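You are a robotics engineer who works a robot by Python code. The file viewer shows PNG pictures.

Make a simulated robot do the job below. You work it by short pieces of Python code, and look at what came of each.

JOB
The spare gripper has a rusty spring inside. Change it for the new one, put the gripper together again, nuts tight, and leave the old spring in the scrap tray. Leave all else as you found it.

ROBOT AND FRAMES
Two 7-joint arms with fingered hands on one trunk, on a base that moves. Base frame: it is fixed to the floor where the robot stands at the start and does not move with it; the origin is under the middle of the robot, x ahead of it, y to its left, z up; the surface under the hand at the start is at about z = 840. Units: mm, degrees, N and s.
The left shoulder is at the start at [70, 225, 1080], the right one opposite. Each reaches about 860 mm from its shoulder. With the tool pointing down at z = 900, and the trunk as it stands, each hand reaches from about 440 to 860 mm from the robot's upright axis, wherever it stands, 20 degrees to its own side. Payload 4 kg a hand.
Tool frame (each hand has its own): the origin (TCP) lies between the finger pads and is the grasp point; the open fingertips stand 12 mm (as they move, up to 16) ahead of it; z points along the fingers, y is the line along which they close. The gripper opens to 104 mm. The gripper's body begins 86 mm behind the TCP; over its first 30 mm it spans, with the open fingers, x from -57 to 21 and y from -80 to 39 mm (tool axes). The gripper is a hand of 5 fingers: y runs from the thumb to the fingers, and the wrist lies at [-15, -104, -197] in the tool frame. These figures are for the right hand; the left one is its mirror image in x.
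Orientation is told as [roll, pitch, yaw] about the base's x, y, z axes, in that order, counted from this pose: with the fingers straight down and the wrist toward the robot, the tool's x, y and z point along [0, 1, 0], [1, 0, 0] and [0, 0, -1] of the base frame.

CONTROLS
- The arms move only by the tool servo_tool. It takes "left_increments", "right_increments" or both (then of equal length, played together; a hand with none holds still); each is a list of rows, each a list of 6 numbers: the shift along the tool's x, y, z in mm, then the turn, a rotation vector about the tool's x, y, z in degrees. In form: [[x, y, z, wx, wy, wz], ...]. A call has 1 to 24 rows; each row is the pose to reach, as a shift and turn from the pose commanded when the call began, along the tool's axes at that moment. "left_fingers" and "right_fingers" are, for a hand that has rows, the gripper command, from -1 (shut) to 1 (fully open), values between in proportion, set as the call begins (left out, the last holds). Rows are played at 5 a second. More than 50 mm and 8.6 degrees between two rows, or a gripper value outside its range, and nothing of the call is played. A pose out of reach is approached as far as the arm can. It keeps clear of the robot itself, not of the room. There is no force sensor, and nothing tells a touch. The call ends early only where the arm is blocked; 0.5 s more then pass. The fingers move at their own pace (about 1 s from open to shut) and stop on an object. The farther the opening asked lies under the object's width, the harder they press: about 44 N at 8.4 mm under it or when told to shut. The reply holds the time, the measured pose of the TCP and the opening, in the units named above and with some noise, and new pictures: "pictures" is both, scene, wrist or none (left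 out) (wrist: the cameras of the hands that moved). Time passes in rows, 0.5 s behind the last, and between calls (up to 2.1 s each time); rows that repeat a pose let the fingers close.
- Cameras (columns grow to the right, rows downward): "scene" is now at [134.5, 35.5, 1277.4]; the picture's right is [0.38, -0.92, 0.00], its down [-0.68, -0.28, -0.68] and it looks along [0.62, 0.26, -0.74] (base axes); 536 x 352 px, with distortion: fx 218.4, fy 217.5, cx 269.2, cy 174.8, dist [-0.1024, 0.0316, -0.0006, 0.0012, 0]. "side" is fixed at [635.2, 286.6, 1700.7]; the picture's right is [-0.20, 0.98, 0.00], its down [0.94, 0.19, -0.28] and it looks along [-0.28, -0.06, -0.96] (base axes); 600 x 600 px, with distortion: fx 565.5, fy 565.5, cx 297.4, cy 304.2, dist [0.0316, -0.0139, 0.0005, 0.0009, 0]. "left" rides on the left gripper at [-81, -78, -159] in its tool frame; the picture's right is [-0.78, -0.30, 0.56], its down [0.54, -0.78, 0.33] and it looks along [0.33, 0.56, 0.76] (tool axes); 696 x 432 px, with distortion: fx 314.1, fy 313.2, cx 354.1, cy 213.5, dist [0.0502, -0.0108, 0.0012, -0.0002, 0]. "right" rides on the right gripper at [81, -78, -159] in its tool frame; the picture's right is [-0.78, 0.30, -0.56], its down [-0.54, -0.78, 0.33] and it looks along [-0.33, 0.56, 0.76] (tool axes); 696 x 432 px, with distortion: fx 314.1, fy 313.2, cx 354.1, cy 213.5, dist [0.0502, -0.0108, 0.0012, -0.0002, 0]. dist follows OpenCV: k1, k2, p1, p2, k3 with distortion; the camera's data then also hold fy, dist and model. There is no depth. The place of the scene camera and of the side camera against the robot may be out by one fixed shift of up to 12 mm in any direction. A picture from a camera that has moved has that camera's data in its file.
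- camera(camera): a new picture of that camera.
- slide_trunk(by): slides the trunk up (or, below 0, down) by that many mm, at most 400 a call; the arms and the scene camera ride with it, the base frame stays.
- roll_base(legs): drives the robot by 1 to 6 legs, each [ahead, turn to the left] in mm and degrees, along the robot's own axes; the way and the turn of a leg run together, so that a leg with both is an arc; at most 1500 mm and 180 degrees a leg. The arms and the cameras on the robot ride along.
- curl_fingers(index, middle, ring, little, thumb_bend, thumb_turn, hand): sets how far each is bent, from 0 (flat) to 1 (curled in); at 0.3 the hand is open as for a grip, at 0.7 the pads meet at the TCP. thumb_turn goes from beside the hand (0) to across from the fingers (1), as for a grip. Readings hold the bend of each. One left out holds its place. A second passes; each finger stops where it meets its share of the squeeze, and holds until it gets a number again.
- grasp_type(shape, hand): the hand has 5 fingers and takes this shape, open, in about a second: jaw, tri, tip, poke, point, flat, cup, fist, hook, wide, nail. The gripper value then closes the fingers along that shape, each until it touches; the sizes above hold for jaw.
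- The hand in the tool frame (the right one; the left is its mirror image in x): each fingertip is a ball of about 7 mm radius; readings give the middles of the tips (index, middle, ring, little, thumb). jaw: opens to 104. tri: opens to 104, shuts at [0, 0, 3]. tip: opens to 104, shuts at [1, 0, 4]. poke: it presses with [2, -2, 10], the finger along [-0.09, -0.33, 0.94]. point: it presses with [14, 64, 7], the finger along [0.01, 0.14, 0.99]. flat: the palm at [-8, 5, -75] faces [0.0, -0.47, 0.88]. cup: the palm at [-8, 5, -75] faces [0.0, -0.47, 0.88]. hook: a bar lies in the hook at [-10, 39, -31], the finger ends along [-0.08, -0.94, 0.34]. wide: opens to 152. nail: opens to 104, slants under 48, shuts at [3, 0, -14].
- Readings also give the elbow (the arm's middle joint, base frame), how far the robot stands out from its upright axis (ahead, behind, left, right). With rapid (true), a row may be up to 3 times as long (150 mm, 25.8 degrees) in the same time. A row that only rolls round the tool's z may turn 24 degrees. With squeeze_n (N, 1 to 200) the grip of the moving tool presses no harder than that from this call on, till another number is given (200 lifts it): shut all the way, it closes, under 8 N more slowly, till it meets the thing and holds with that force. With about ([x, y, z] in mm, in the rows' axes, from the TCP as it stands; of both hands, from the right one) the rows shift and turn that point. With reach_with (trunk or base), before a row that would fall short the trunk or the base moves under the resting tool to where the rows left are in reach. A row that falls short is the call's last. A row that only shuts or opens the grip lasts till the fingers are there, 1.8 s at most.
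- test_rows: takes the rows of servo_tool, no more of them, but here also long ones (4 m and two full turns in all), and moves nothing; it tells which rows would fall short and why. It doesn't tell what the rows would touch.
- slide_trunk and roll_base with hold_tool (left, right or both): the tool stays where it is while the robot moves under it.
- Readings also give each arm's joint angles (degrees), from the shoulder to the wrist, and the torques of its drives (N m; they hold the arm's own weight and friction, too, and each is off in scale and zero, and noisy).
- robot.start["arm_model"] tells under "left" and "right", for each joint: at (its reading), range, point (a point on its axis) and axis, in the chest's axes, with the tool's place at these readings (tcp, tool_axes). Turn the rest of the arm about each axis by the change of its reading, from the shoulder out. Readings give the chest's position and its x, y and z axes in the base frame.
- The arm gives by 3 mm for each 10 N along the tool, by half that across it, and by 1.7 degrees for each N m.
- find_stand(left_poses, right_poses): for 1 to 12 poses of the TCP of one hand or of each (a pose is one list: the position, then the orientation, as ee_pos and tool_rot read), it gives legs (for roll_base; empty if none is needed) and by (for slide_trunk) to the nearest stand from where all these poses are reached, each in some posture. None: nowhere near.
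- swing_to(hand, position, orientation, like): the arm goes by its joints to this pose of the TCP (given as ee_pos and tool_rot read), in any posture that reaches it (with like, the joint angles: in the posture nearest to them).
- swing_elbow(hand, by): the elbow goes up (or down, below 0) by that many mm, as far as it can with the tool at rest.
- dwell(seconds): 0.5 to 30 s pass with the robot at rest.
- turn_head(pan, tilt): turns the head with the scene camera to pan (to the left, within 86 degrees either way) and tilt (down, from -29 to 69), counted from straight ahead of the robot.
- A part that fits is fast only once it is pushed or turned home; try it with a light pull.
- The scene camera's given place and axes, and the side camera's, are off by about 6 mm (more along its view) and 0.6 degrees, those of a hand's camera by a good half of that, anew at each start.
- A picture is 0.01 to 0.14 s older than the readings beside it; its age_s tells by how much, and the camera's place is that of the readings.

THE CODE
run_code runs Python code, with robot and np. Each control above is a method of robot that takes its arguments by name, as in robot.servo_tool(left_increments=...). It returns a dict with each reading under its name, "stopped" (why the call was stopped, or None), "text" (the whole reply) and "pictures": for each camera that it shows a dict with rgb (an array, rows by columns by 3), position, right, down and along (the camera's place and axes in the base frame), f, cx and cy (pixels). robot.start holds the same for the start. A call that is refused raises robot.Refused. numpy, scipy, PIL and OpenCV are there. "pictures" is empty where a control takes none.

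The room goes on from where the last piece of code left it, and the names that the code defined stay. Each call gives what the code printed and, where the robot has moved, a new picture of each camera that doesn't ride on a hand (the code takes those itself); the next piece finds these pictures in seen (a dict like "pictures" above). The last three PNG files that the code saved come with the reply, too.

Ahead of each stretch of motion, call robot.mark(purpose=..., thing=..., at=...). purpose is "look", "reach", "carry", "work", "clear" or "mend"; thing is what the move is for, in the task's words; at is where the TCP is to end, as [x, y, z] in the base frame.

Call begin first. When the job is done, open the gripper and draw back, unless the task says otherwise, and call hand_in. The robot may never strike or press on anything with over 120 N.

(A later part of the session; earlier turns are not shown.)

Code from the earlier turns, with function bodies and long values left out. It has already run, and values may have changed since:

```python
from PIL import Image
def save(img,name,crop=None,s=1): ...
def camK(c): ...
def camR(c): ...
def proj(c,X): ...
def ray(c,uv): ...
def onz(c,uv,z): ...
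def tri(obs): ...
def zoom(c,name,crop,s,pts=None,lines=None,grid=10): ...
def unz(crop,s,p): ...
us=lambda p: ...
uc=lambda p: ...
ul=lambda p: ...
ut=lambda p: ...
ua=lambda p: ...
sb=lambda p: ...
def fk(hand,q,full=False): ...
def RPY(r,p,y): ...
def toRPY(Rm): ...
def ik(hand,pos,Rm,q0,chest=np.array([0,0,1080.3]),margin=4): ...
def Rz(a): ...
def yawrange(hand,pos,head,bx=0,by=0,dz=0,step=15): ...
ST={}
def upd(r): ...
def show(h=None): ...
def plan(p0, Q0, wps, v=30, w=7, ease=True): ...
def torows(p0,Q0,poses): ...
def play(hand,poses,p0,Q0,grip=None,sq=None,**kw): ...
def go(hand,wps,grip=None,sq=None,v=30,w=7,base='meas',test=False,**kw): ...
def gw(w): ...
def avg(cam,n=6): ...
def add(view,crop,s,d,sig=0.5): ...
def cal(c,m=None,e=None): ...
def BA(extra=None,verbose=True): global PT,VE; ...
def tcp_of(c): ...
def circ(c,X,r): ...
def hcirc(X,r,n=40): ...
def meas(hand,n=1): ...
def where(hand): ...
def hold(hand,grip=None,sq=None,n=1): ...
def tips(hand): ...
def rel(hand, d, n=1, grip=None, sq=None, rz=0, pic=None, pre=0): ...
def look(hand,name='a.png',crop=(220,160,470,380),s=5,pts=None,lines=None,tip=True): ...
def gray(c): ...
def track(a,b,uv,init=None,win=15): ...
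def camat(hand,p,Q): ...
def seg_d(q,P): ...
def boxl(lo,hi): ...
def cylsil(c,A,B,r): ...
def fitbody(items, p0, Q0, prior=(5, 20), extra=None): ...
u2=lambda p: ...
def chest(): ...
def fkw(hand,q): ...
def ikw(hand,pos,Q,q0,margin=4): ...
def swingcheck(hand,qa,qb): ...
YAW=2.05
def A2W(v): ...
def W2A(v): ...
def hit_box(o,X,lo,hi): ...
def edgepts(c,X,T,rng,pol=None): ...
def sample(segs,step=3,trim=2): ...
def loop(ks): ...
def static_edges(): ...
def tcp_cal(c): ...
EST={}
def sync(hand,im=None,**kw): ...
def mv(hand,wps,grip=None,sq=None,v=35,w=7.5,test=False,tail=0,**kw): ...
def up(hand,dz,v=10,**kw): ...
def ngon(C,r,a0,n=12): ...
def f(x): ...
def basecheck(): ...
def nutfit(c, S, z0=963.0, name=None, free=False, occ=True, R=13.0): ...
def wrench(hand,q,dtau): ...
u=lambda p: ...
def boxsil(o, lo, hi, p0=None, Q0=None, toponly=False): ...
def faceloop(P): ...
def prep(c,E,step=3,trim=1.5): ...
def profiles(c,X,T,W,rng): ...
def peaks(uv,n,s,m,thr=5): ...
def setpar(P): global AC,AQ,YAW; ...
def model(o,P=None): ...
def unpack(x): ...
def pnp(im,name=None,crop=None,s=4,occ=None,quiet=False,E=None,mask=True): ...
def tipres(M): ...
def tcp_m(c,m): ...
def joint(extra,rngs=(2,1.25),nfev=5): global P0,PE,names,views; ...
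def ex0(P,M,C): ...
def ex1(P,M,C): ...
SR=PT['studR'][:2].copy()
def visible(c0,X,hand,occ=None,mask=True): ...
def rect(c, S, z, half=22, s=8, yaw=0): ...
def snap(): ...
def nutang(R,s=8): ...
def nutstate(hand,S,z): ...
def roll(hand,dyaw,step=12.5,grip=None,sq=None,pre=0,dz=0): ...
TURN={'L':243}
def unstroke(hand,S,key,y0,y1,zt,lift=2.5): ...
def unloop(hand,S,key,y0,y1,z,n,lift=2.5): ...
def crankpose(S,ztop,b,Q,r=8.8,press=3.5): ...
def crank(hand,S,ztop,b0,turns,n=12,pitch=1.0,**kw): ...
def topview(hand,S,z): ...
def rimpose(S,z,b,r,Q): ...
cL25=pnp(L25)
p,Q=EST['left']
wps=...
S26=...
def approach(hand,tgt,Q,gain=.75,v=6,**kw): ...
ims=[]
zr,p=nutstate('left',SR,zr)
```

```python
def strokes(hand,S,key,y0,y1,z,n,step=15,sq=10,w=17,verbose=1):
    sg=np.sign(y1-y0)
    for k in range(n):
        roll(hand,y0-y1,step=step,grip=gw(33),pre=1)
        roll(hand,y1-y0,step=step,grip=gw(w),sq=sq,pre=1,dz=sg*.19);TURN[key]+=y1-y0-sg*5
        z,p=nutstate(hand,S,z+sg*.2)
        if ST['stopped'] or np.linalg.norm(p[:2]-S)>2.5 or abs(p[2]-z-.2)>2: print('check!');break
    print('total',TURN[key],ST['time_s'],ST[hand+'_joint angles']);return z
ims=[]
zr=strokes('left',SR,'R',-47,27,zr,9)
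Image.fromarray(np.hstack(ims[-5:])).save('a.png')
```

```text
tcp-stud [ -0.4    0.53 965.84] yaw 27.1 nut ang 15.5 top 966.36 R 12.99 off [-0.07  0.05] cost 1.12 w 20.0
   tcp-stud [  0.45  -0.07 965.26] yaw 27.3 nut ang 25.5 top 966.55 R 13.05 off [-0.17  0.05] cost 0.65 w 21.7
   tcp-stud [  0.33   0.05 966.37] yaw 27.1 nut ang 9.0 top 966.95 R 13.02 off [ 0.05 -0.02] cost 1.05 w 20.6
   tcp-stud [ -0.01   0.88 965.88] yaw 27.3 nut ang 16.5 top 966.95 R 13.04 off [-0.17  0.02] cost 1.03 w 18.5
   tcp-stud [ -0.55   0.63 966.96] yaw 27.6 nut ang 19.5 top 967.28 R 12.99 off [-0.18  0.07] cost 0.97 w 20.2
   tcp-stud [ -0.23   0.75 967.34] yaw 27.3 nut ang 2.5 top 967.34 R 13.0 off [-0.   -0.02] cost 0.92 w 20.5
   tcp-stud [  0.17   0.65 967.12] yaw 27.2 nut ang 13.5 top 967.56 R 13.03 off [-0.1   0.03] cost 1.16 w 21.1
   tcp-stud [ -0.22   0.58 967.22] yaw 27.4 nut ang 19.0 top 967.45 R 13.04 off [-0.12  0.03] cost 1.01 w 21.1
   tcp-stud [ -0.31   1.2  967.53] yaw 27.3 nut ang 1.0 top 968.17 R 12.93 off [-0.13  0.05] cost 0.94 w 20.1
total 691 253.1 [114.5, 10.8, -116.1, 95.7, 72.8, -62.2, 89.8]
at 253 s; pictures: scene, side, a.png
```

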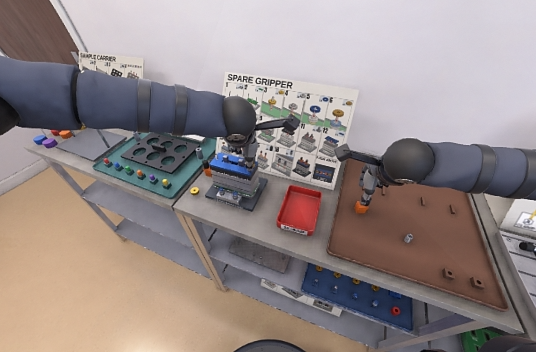

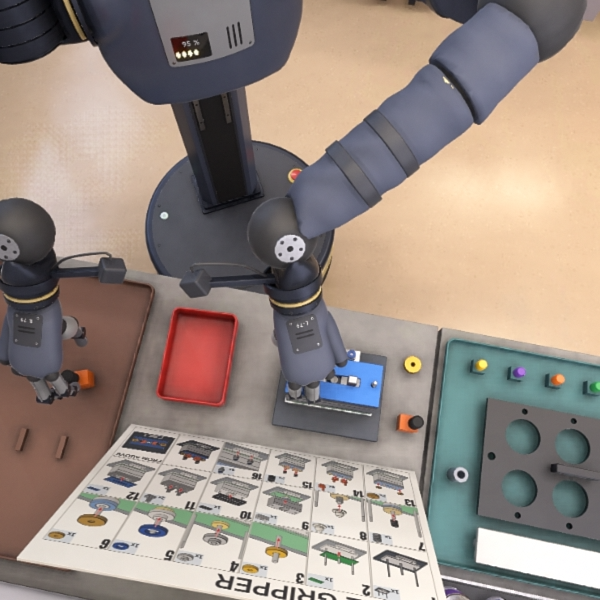

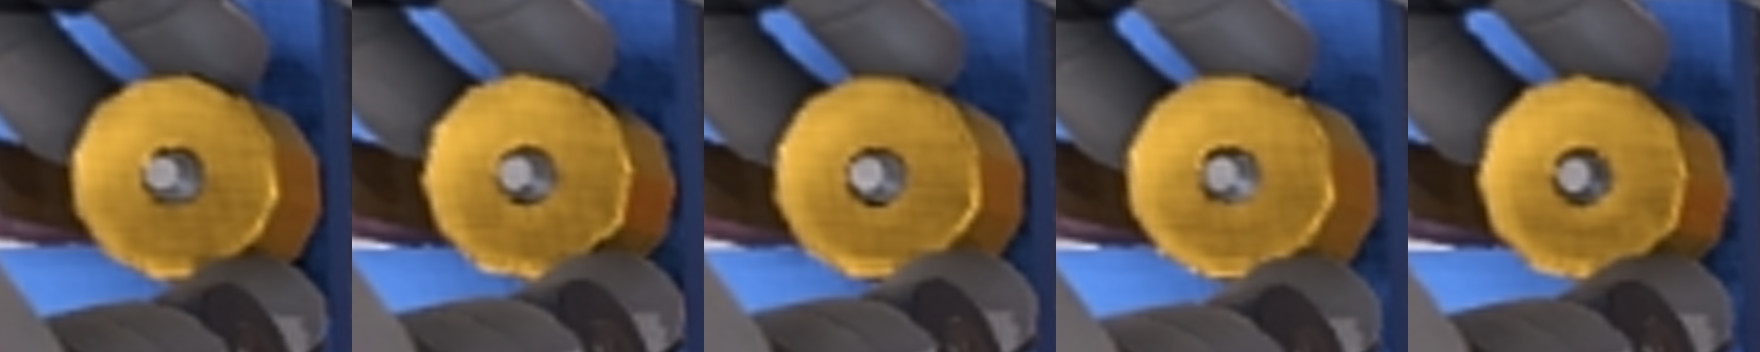

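```python
ims=[]
EST['left']=(EST['left'][0],EST['left'][1])
zr=strokes('left',SR,'R',-47,27,zr,10)
Image.fromarray(np.hstack(ims[-5:])).save('a.png')
```

```text
tcp-stud [ -0.07  -0.3  967.69] yaw 27.3 nut ang 12.5 top 967.97 R 13.06 off [-0.1   0.03] cost 1.08 w 21.7
   tcp-stud [  0.19   0.96 967.27] yaw 27.3 nut ang 19.0 top 968.44 R 13.02 off [-0.01  0.02] cost 0.91 w 19.2
   tcp-stud [  0.29   1.47 967.54] yaw 27.5 nut ang 5.0 top 968.66 R 12.99 off [-0.11  0.04] cost 1.02 w 19.7
   tcp-stud [ -0.39   0.26 967.8 ] yaw 27.3 nut ang 18.5 top 968.49 R 12.96 off [-0.34  0.07] cost 1.08 w 20.8
   tcp-stud [ -0.12   0.83 968.35] yaw 27.4 nut ang 19.0 top 968.95 R 12.98 off [ 0.01 -0.03] cost 1.07 w 20.3
   tcp-stud [  0.47   0.58 968.42] yaw 27.3 nut ang 5.0 top 969.2 R 13.02 off [ 0. -0.] cost 1.23 w 20.5
   tcp-stud [ -0.11   0.14 968.11] yaw 27.3 nut ang 13.0 top 969.21 R 13.03 off [-0.06 -0.  ] cost 0.99 w 20.6
   tcp-stud [ -0.05  -0.21 968.45] yaw 27.3 nut ang 19.0 top 969.45 R 12.98 off [-0.09  0.04] cost 1.0 w 22.4
   tcp-stud [ -0.05  -0.49 969.55] yaw 27.5 nut ang 25.0 top 969.52 R 12.98 off [-0.19  0.08] cost 1.1 w 20.3
   tcp-stud [ -0.01   0.65 969.35] yaw 27.3 nut ang 9.5 top 969.73 R 13.02 off [-0.    0.01] cost 1.37 w 19.3
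total 1381 301.1 [114.8, 11.0, -115.5, 95.8, 73.1, -62.5, 89.5]
at 301 s; pictures: scene, side, a.png
```

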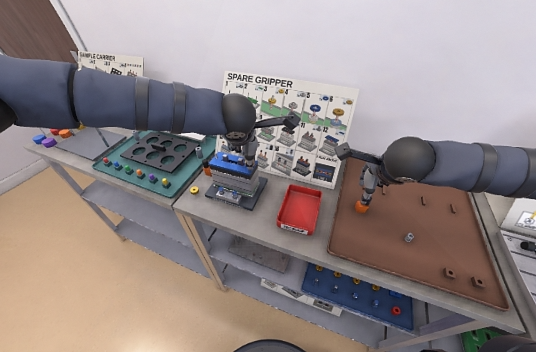

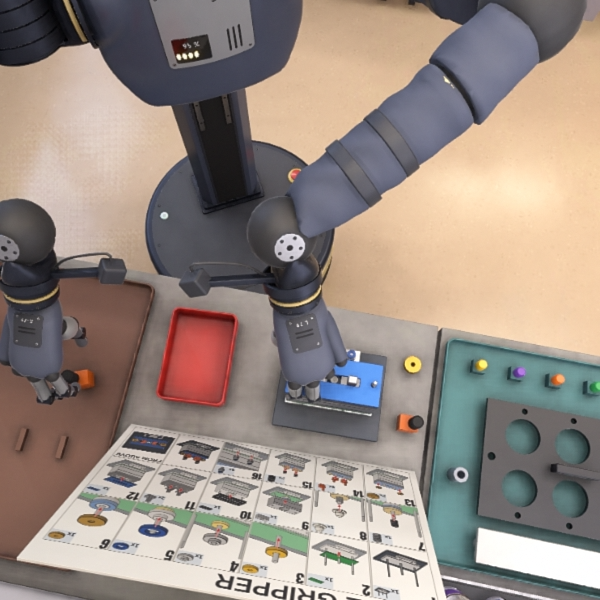

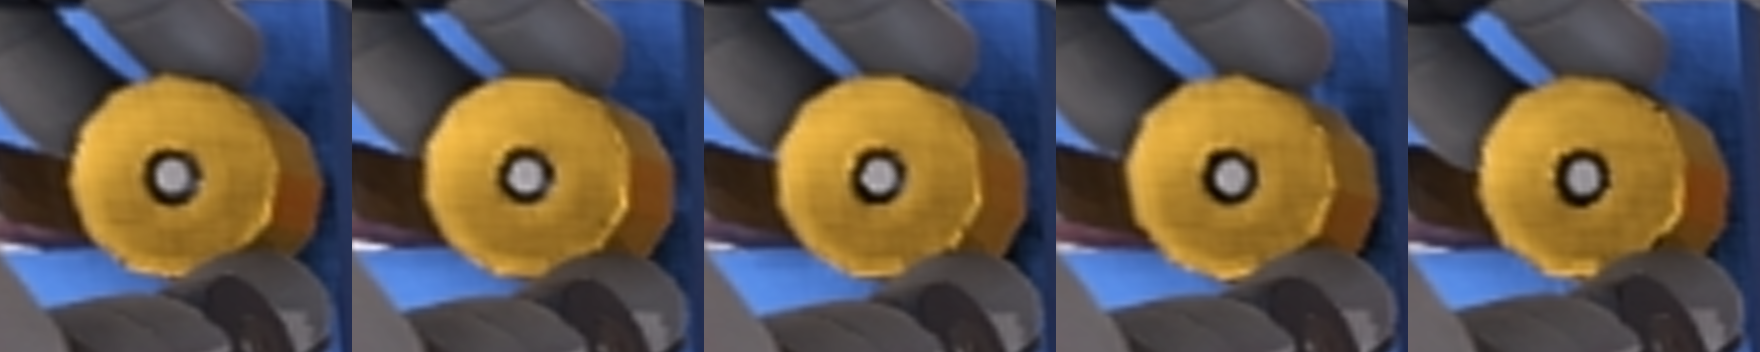

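```python
ims=[]
roll('left',-74,step=15,grip=gw(33),pre=1,dz=.4)
roll('left',74,grip=gw(17),sq=10,pre=1,dz=2.5);TURN['R']+=69
z2,p=nutstate('left',SR,zr+.3)
if z2-zr<1: z2=unloop('left',SR,'R',-47,27,z2,4)
print(TURN);Image.fromarray(np.hstack(ims[-5:])).save('a.png')
```

```text
tcp-stud [  0.12   0.83 972.39] yaw 27.1 nut ang 7.5 top 973.15 R 13.23 off [0.95 1.32] cost 1.3 w 20.2
{'L': 1561, 'R': np.int64(1450)}
at 306 s; pictures: scene, side, a.png
```

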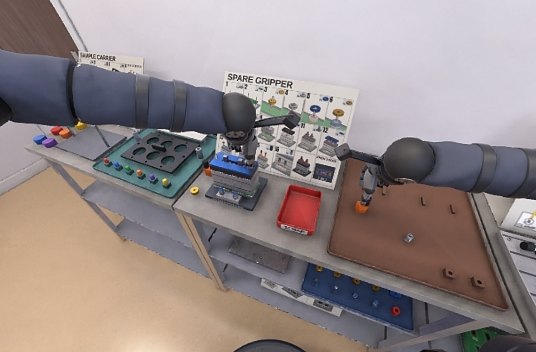

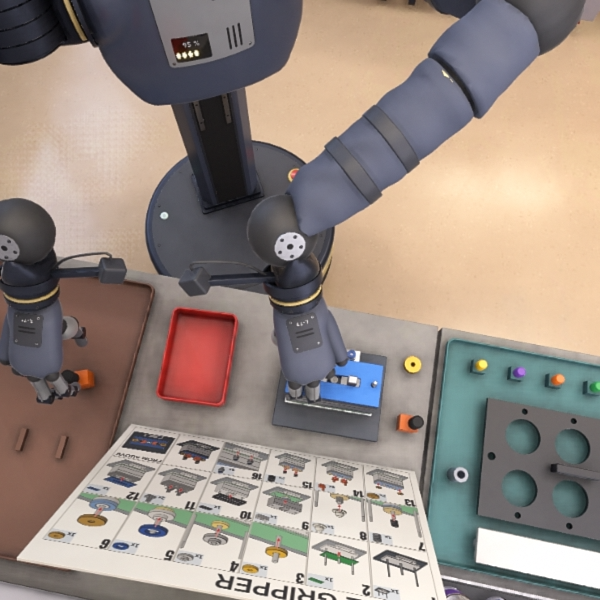

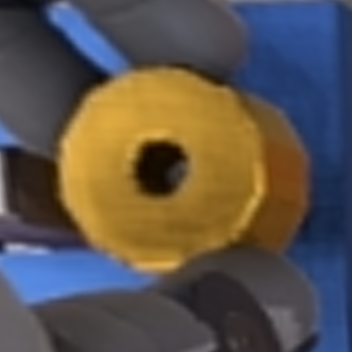

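```python
robot.mark(purpose='carry',thing='right nut',at=[404,345,855])
L27=avg('left');c=sync('left',L27)
p,Q=EST['left']
mv('left',[((p[0],p[1],p[2]+14),Q,4),((p[0],p[1],p[2]+28),Q,8)]);tips('left');NUTS=[]
L28=look('left',crop=(290,210,450,350),s=6,tip=False)
Qn=RPY(0,0,45)
wps=[((450,300,1000),RPY(0,0,36),35),((408,340,965),RPY(0,0,43),32),((404,345,872),Qn,32),((404,345,860),Qn,6),((404,345,855.5),Qn,2.3)]
if mv('left',wps,test=True):
    mv('left',wps);tips('left')
    L29=look('left','b.png',crop=(290,210,450,350),s=6,tip=False);c=pnp(L29);print(tcp_cal(c)[0])
```

```text
pnp left n 117 / 123 med|res| 0.12 d [-1.02  0.07 -0.18 -0.01  0.02  0.01]
  sync left [508.48 260.3  972.37] [ 0.   -0.47 27.13] asm [  0.16 -51.22 972.37]
left est [ 508.48  260.3  1000.37] [ 0.   -0.47 27.13] meas-est [ 1.73 -0.39  0.68] [-0.01  0.09  0.42] w 19.3 t 307.6
tips [[-9.2, 16.9, 4.3], [9.5, 15.9, 3.9], [24.9, -3.9, -66.1], [36.3, -4.9, -70.9], [0.0, -17.0, 3.1]] w 19.3 tq [15.35, 1.41, 8.62, -2.41, -0.74, 0.07, 0.17]
13 every row is in reach
left fingertips at the last pose, as now bent (base frame): [[423.0, 351.0, 852.0], [409.0, 363.0, 852.0], [384.0, 360.0, 922.0], [375.0, 368.0, 927.0], [392.0, 333.0, 853.0]]
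left est [404.  345.  855.5] [ 0.  0. 45.] meas-est [-0.17  0.13  0.3 ] [-0.01  0.3  -0.1 ] w 18.8 t 311.2
tips [[-9.2, 16.9, 4.3], [9.5, 15.9, 3.9], [24.9, -3.9, -66.1], [36.3, -4.9, -70.9], [0.0, -17.0, 3.1]] w 18.8 tq [14.75, 1.08, 7.34, -0.22, -0.58, -0.31, 0.16]
pnp left n 164 / 182 med|res| 0.2 d [-1.78  1.74 -0.69  0.01 -0.09  0.04]
[403.48 345.74 855.32]
at 311 s; pictures: scene, side, a.png, b.png
```

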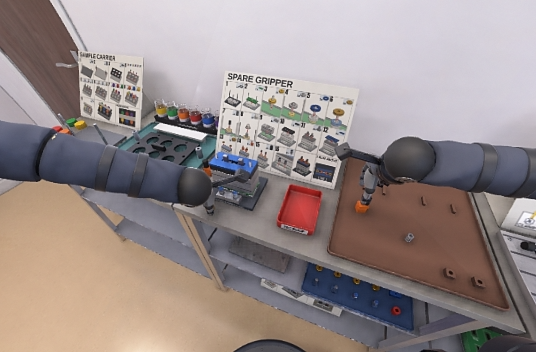

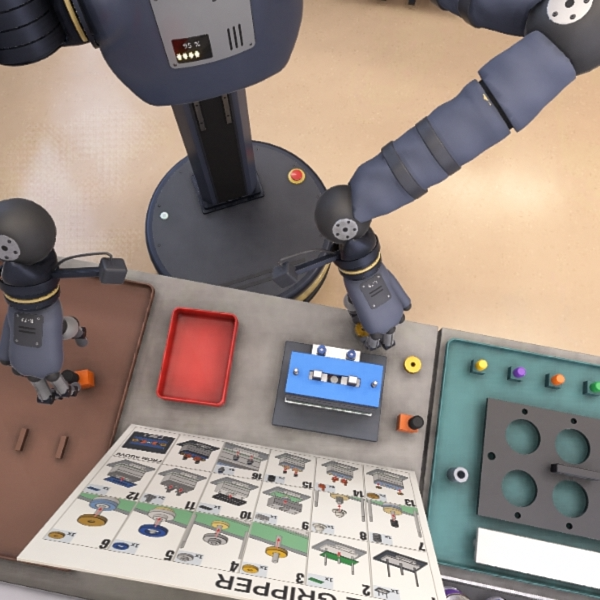

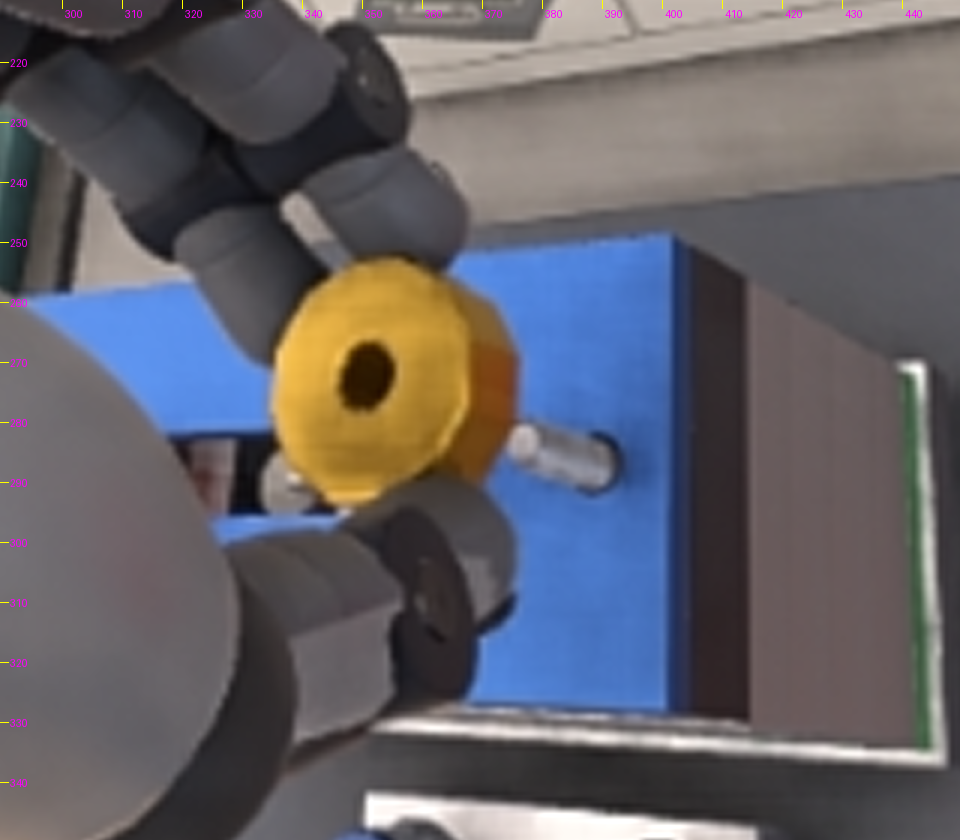

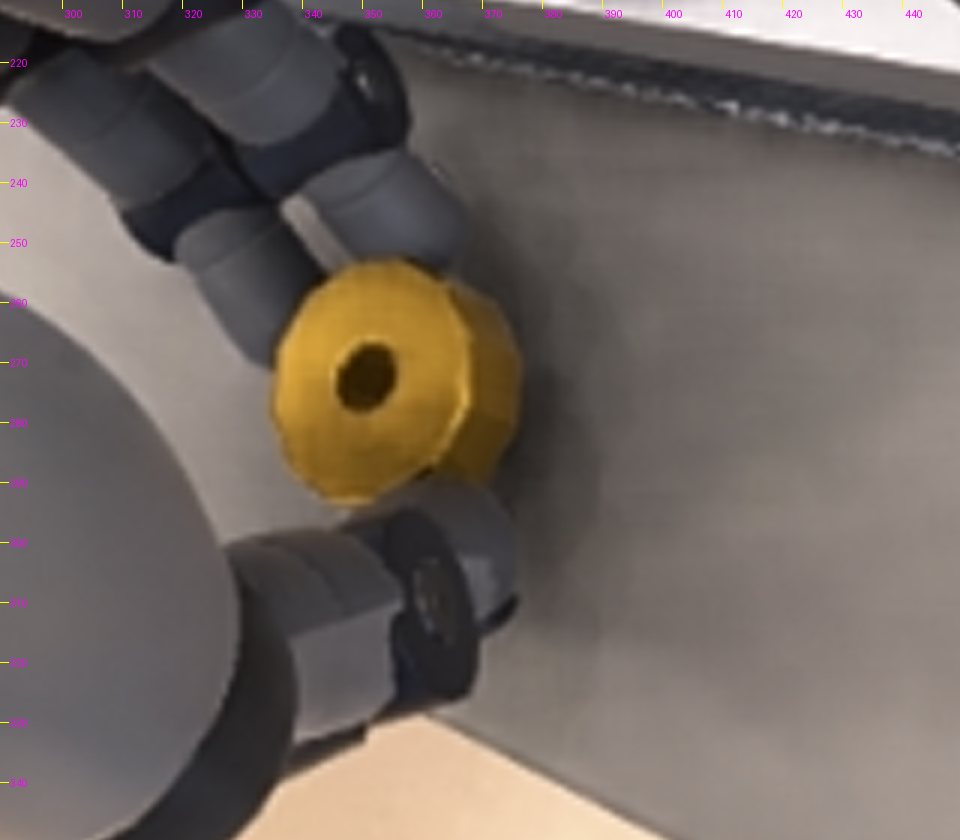

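```python
up('left',-1.8,v=2)
robot.mark(purpose='clear',thing='right nut',at=[404,345,900])
hold('left',gw(36));L30=avg('left');cL30=pnp(L30);EST['left']=tcp_cal(cL30);P_nutR_tab=EST['left'];print(P_nutR_tab[0]);tips('left')
zoom(cL30,'a.png',(290,210,450,350),5)
robot.mark(purpose='reach',thing='housing',at=[506.5,309,916])
p,Q=EST['left'];G=A2W((0,-1.5,0))[:2]
wps=[(p+[0,0,20],Q,20),((415,340,975),RPY(0,0,28),45),((470,320,1010),RPY(0,0,12),35),((*G,1005),RPY(0,0,YAW),25)]
if mv('left',wps,test=True):
    mv('left',wps)
    upd(robot.grasp_type(shape='jaw',hand='left'));tips('left');show('left')
    L31=avg('left');c=sync('left',L31,name='b.png')
    S31=avg('side',8)
```

```text
left est [404.  345.  853.7] [ 0.  0. 45.] meas-est [ 0.56 -0.46  0.74] [ 0.09  0.34 -0.06] w 18.8 t 311.7
pnp left n 148 / 178 med|res| 0.21 d [-1.33  0.99 -1.09 -0.01 -0.03  0.02]
[403.75 345.76 853.17]
tips [[-8.4, 25.2, 3.9], [9.5, 24.6, 3.7], [24.8, -6.0, -57.4], [36.5, -8.5, -61.6], [1.5, -26.0, 2.9]] w 35.2 tq [14.17, 0.72, 7.38, -0.64, -0.59, -0.25, 0.14]
9 every row is in reach
left fingertips at the last pose, as now bent (base frame): [[532.0, 301.0, 1002.0], [531.0, 319.0, 1002.0], [500.0, 334.0, 1063.0], [497.0, 345.0, 1068.0], [481.0, 309.0, 1003.0]]
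left est [ 506.57  309.98 1005.  ] [0.   0.   2.03] meas-est [-0.78 -1.87  1.89] [ 0.22 -0.12  0.3 ] w 35.3 t 315.7
tips [[-5.5, 57.8, 2.7], [10.7, 59.6, 5.1], [29.3, 52.3, 2.2], [43.6, 46.9, -14.0], [-0.1, -59.3, 2.1]] w 103.5 tq [15.5, 0.79, 8.15, -2.13, -0.55, 0.66, 0.16]
left pos [506.9, 308.2, 1006.7] rot [0.4, -0.2, 2.4] w 103.5 jaw q [115.7, 23.4, -113.7, 94.5, 84.7, -48.6, 49.4]
t 316.6 stopped None
pnp left n 195 / 205 med|res| 0.09 d [ 0.68 -0.32  0.14 -0.05  0.   -0.02]
  sync left [ 505.66  307.66 1006.93] [ 0.16 -0.13  2.36] asm [  -0.99   -3.78 1006.93]
at 317 s; pictures: scene, side, a.png, b.png
```

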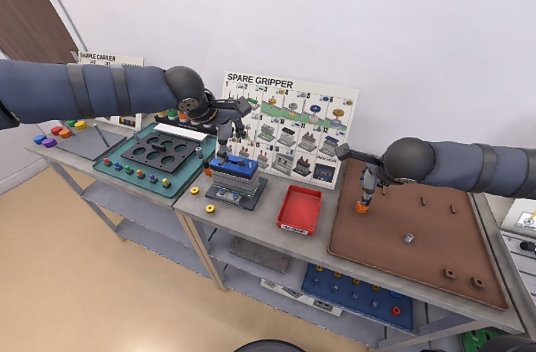

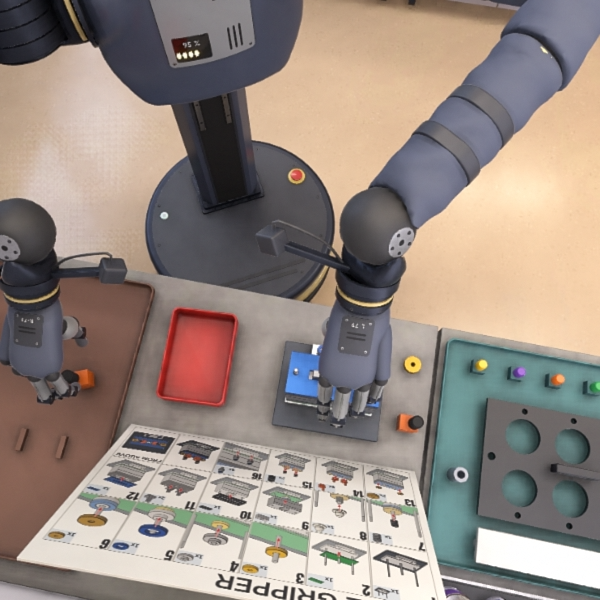

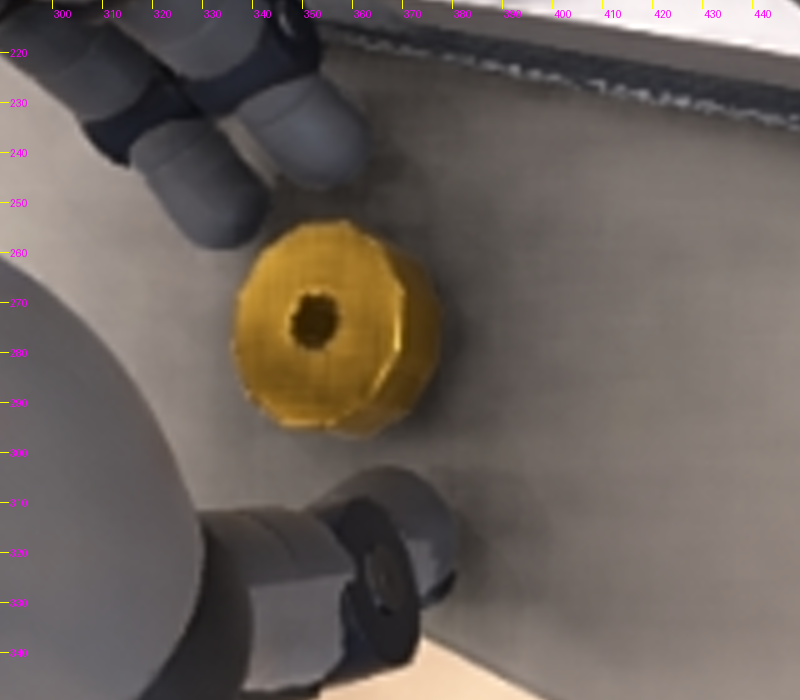

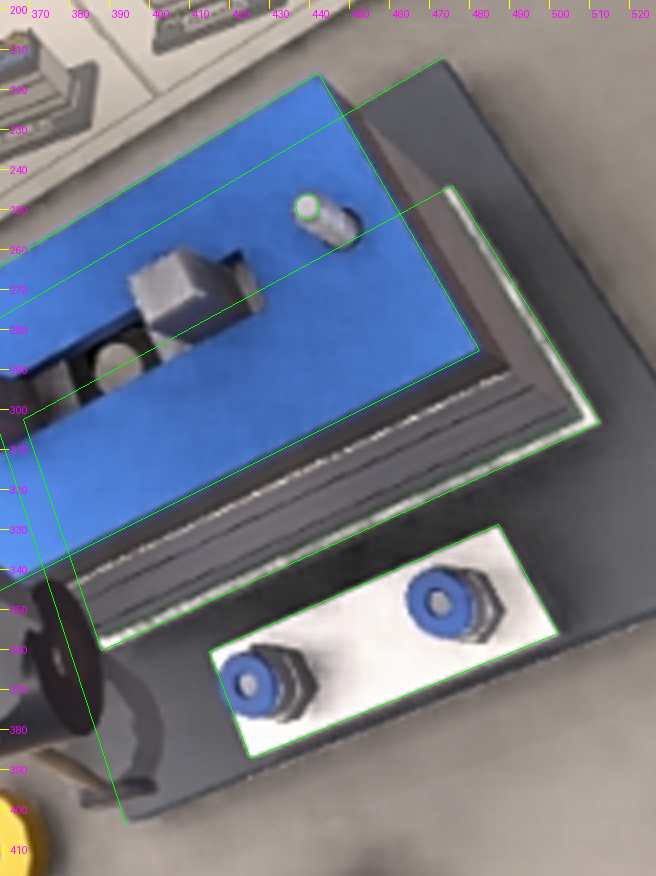

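```python
print('right nut on table',tri([(cal(S31),np.array([363.5,331.])),(cL30,unz((290,210),5,(315,321)))]))
Qd=RPY(0,0,YAW)
approach('left',(*G,945),Qd,gain=.8,v=18,grip=gw(84));tips('left')
L32=avg('left');c=sync('left',L32)
p,Q=EST['left']
zoom(c,'a.png',(180,100,640,432),3)
C32=avg('scene',8);zoom(C32,'b.png',(170,100,290,220),8)
```

```text
right nut on table (array([405.32, 347.28, 848.34]), [0.82, 2.03])
left est [506.39 309.52 945.  ] [-0.    0.    2.03] meas-est [ 3.01  0.98 -0.73] [-0.23 -0.26 -0.3 ] w 80.5 t 317.9
tips [[-6.0, 47.8, 4.2], [11.0, 48.0, 3.3], [26.8, 50.0, -0.5], [42.7, 50.8, -16.4], [0.4, -47.3, 3.0]] w 80.5 tq [15.98, 1.09, 8.25, -1.59, -0.5, 0.5, 0.22]
pnp left n 168 / 181 med|res| 0.15 d [-0.51  0.47 -0.28 -0.03 -0.01 -0.02]
  sync left [508.93 310.66 943.93] [-0.26 -0.27  1.71] asm [  2.38  -0.9  943.93]
at 318 s; pictures: scene, side, a.png, b.png
```

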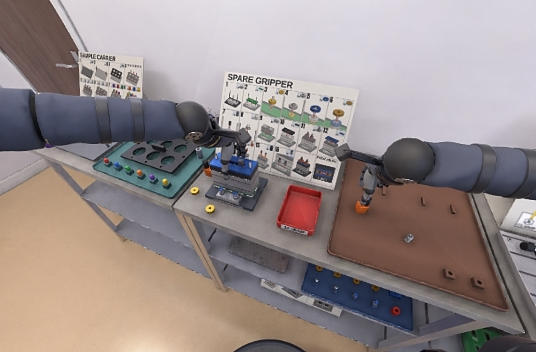

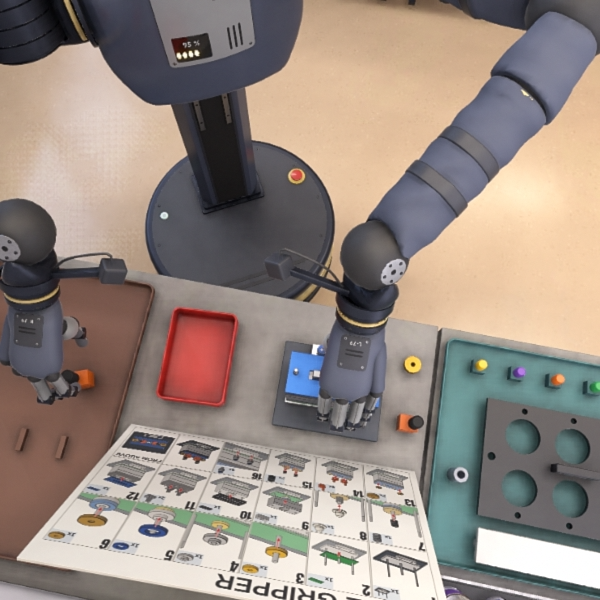

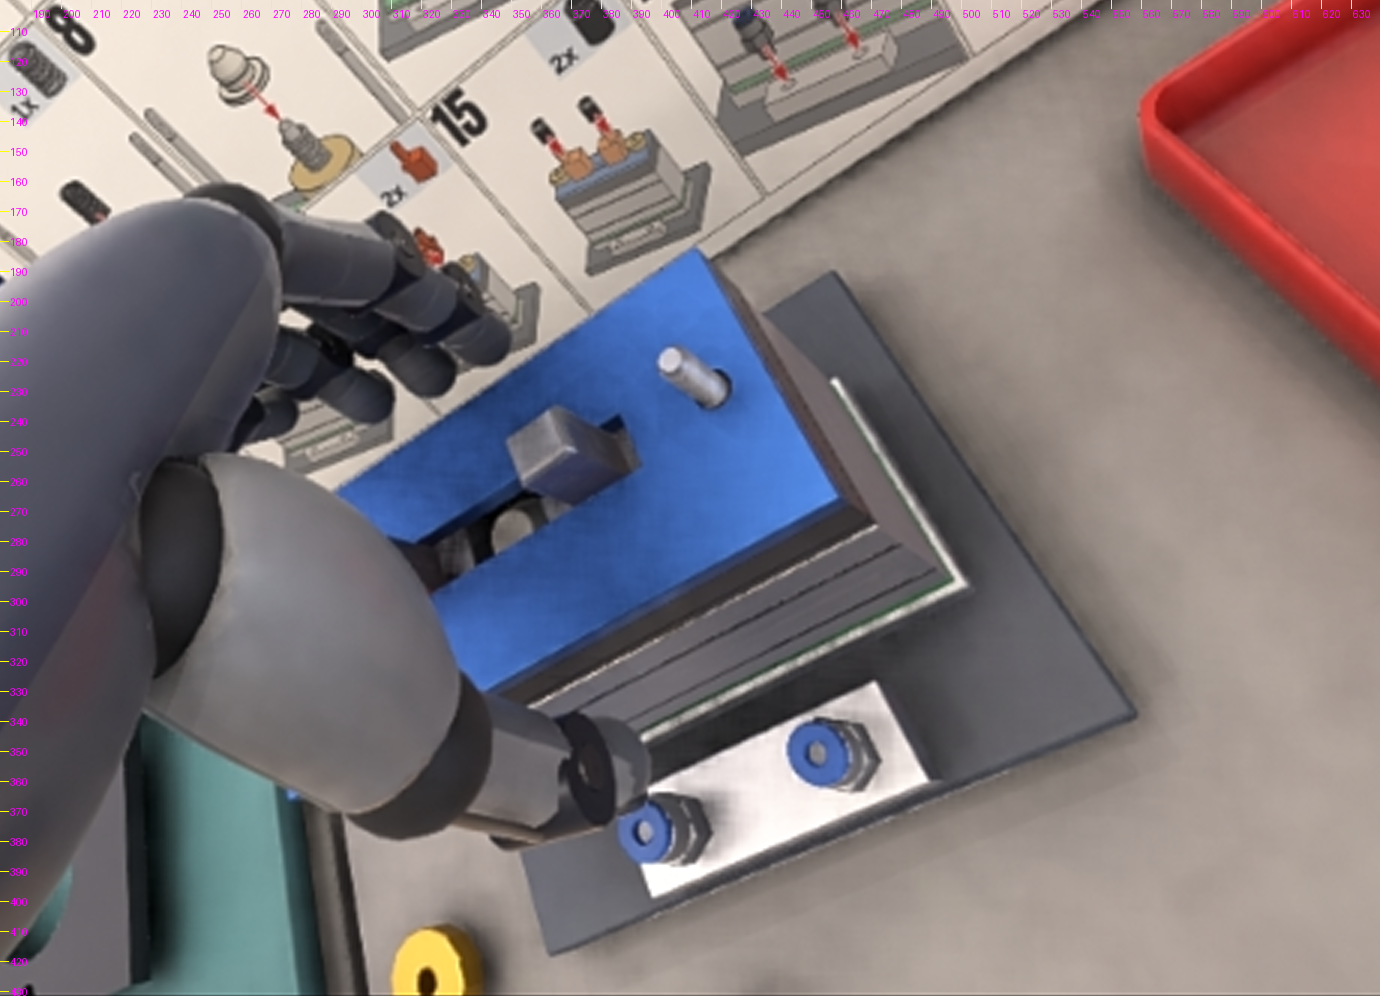

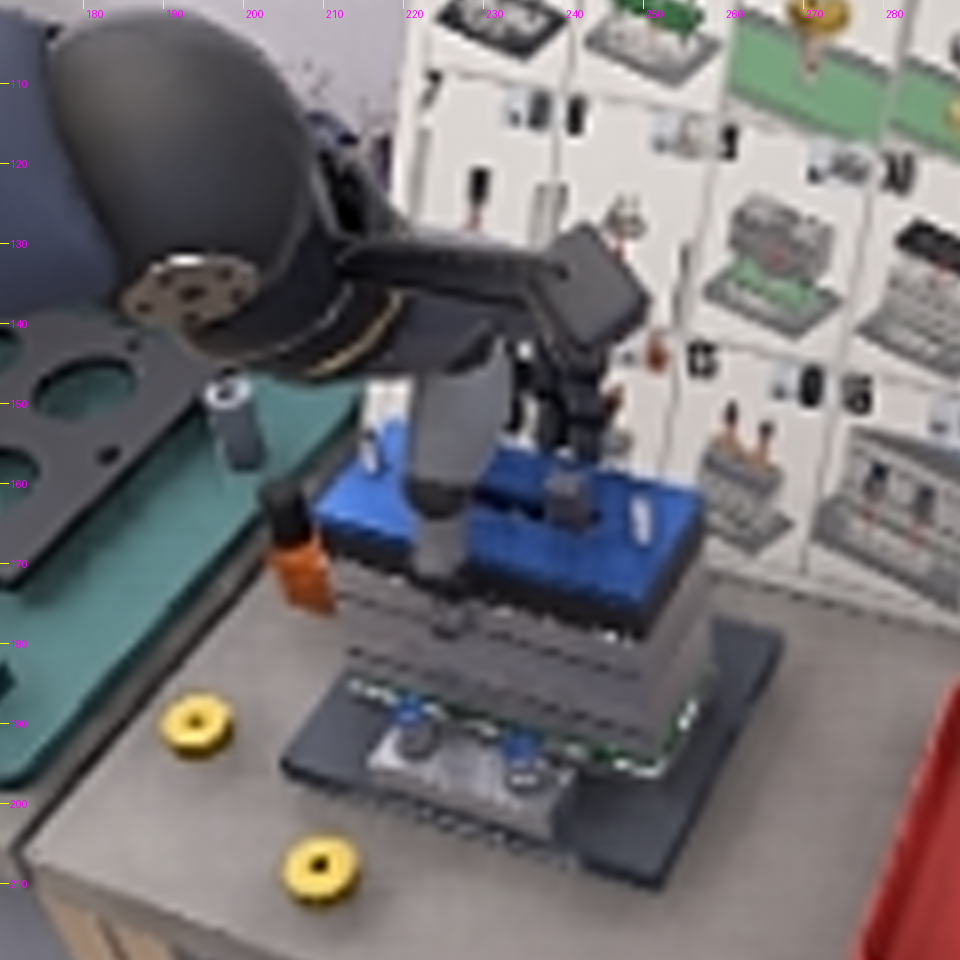

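```python
cs32=cal(C32)
ks=['studL','studR','fitL','fitR','blueFR','blueFL'];print(proj(cs32,[PT[k] for k in ks]))
uc=lambda p:unz((170,100),8,p);ul=lambda p:unz((180,100),3,p)
obs=np.array([uc((370,440)),uc((641,506)),uc((413,712)),uc((519,748)),uc((647,603)),uc((315,508))]);off=(obs-proj(cs32,[PT[k] for k in ks])).mean(0);print('off',off)
p,Q=EST['left']
for nm,a,b in [('tip',(605,775),(450,618)),('distal',(560,780),(442,590)),('hub',(415,755),(440,495)),('base',(190,560),(462,350))]:
    X,e=tri([(c,ul(a)),(cs32,uc(b)-off)]);print(nm,Q.T@(X-p),e)
for nm,a in [('tip',(605,775)),('distal',(560,780)),('hub',(415,755)),('base',(190,560))]:
    d=Q.T@ray(c,ul(a));o=Q.T@(c['position']-p);print(nm,[(x,(o+d*(x-o[0])/d[0])[1:].round()) for x in (-8,0)])
```

```text
[[215.   153.52]
 [249.5  162.02]
 [220.12 188.68]
 [234.04 192.78]
 [249.12 174.13]
 [207.74 163.24]]
off [0.83 0.44]
tip [ -0.18 -50.     1.66] [0.89, 0.18]
distal [  0.97 -50.03 -11.22] [0.31, 0.06]
hub [ -3.35 -47.49 -52.22] [0.83, 0.13]
base [ -7.1  -26.91 -91.88] [5.69, 0.77]
tip [(-8, array([-53., -12.])), (0, array([-50.,   3.]))]
distal [(-8, array([-53., -26.])), (0, array([-50., -13.]))]
hub [(-8, array([-49., -59.])), (0, array([-46., -48.]))]
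base [(-8, array([-28., -90.])), (0, array([-22., -83.]))]
at 318 s; pictures: none, as the robot has not moved
```

```python
approach('left',(*G,922),Qd,gain=.7,v=10,sq=30);c=sync('left')
approach('left',(*G,914.5),Qd,gain=.7,v=4,tail=1);L33=avg('left');cL33=sync('left',L33);tips('left')
zoom(cL33,'a.png',(240,150,600,400),4)
```

```text
left est [507.28 310.18 922.  ] [0.   0.   2.03] meas-est [-0.26  0.65 -0.16] [0.03 0.13 0.23] w 80.9 t 318.9
pnp left n 143 / 167 med|res| 0.16 d [-0.16  0.45 -0.23  0.   -0.02 -0.03]
  sync left [506.67 310.1  921.98] [0.04 0.11 2.22] asm [  0.11  -1.39 921.98]
left est [506.6  310.02 914.5 ] [-0.    0.    2.03] meas-est [-0.4   1.1   0.54] [0.01 0.17 0.17] w 80.9 t 319.6
pnp left n 154 / 161 med|res| 0.17 d [-0.64  0.11  0.71 -0.04 -0.03 -0.  ]
  sync left [505.85 310.11 915.36] [-0.04  0.14  2.19] asm [ -0.71  -1.35 915.36]
tips [[-6.5, 49.0, 4.7], [11.0, 48.0, 3.3], [26.8, 50.0, -0.5], [42.7, 50.8, -16.4], [-0.1, -49.2, 2.9]] w 80.9 tq [16.5, 0.14, 8.29, -1.6, -0.5, 0.43, 0.18]
at 320 s; pictures: scene, side, a.png
```

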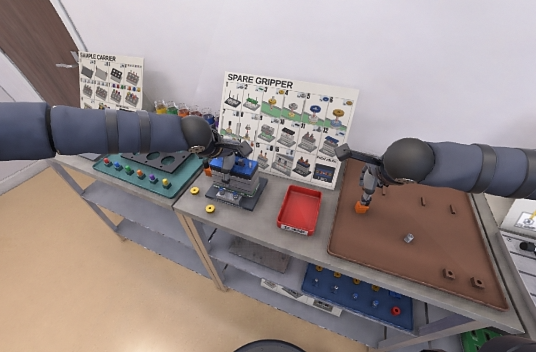

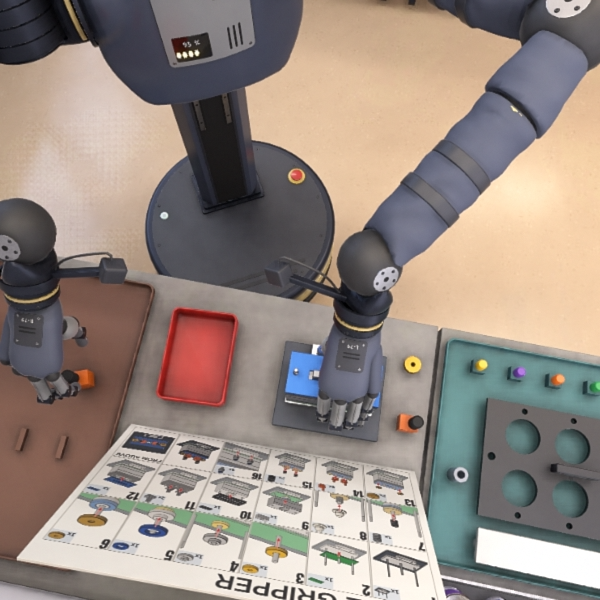

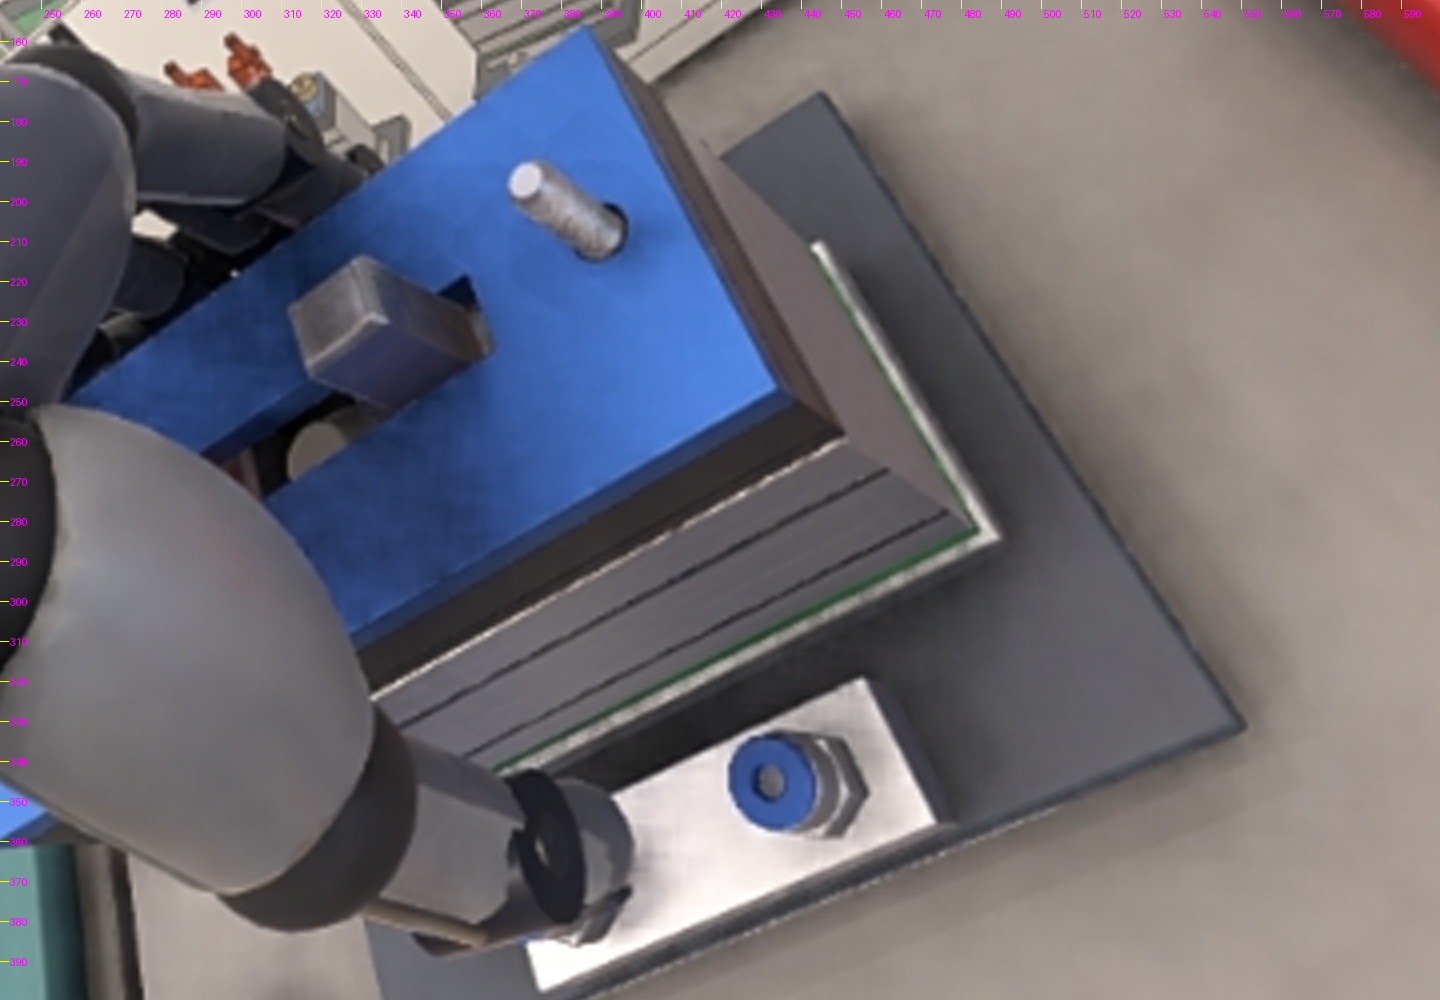

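```python
r=upd(robot.curl_fingers(index=0.7,middle=0.7,thumb_bend=0.7,hand='left'));tips('left');print(ST['left_bend'])
L34=avg('left');cL34=pnp(L34);print(tcp_cal(cL34)[0],toRPY(tcp_cal(cL34)[1]))
zoom(cL34,'a.png',(240,150,600,400),4)
```

```text
tips [[-11.2, 37.1, 7.0], [13.8, 35.6, 9.3], [26.8, 50.0, -0.5], [42.7, 50.8, -16.4], [-2.8, -25.0, 4.8]] w 48.2 tq [15.03, 0.42, 8.09, -2.14, -1.04, 0.99, 0.19]
[0.44, 0.45, 0.37, 0.37, 0.36, 0.99]
pnp left n 147 / 158 med|res| 0.19 d [-0.09  0.65  1.17 -0.03  0.05 -0.  ]
[503.68 309.44 918.61] [-0.21  0.13  2.31]
at 321 s; pictures: scene, side, a.png
```

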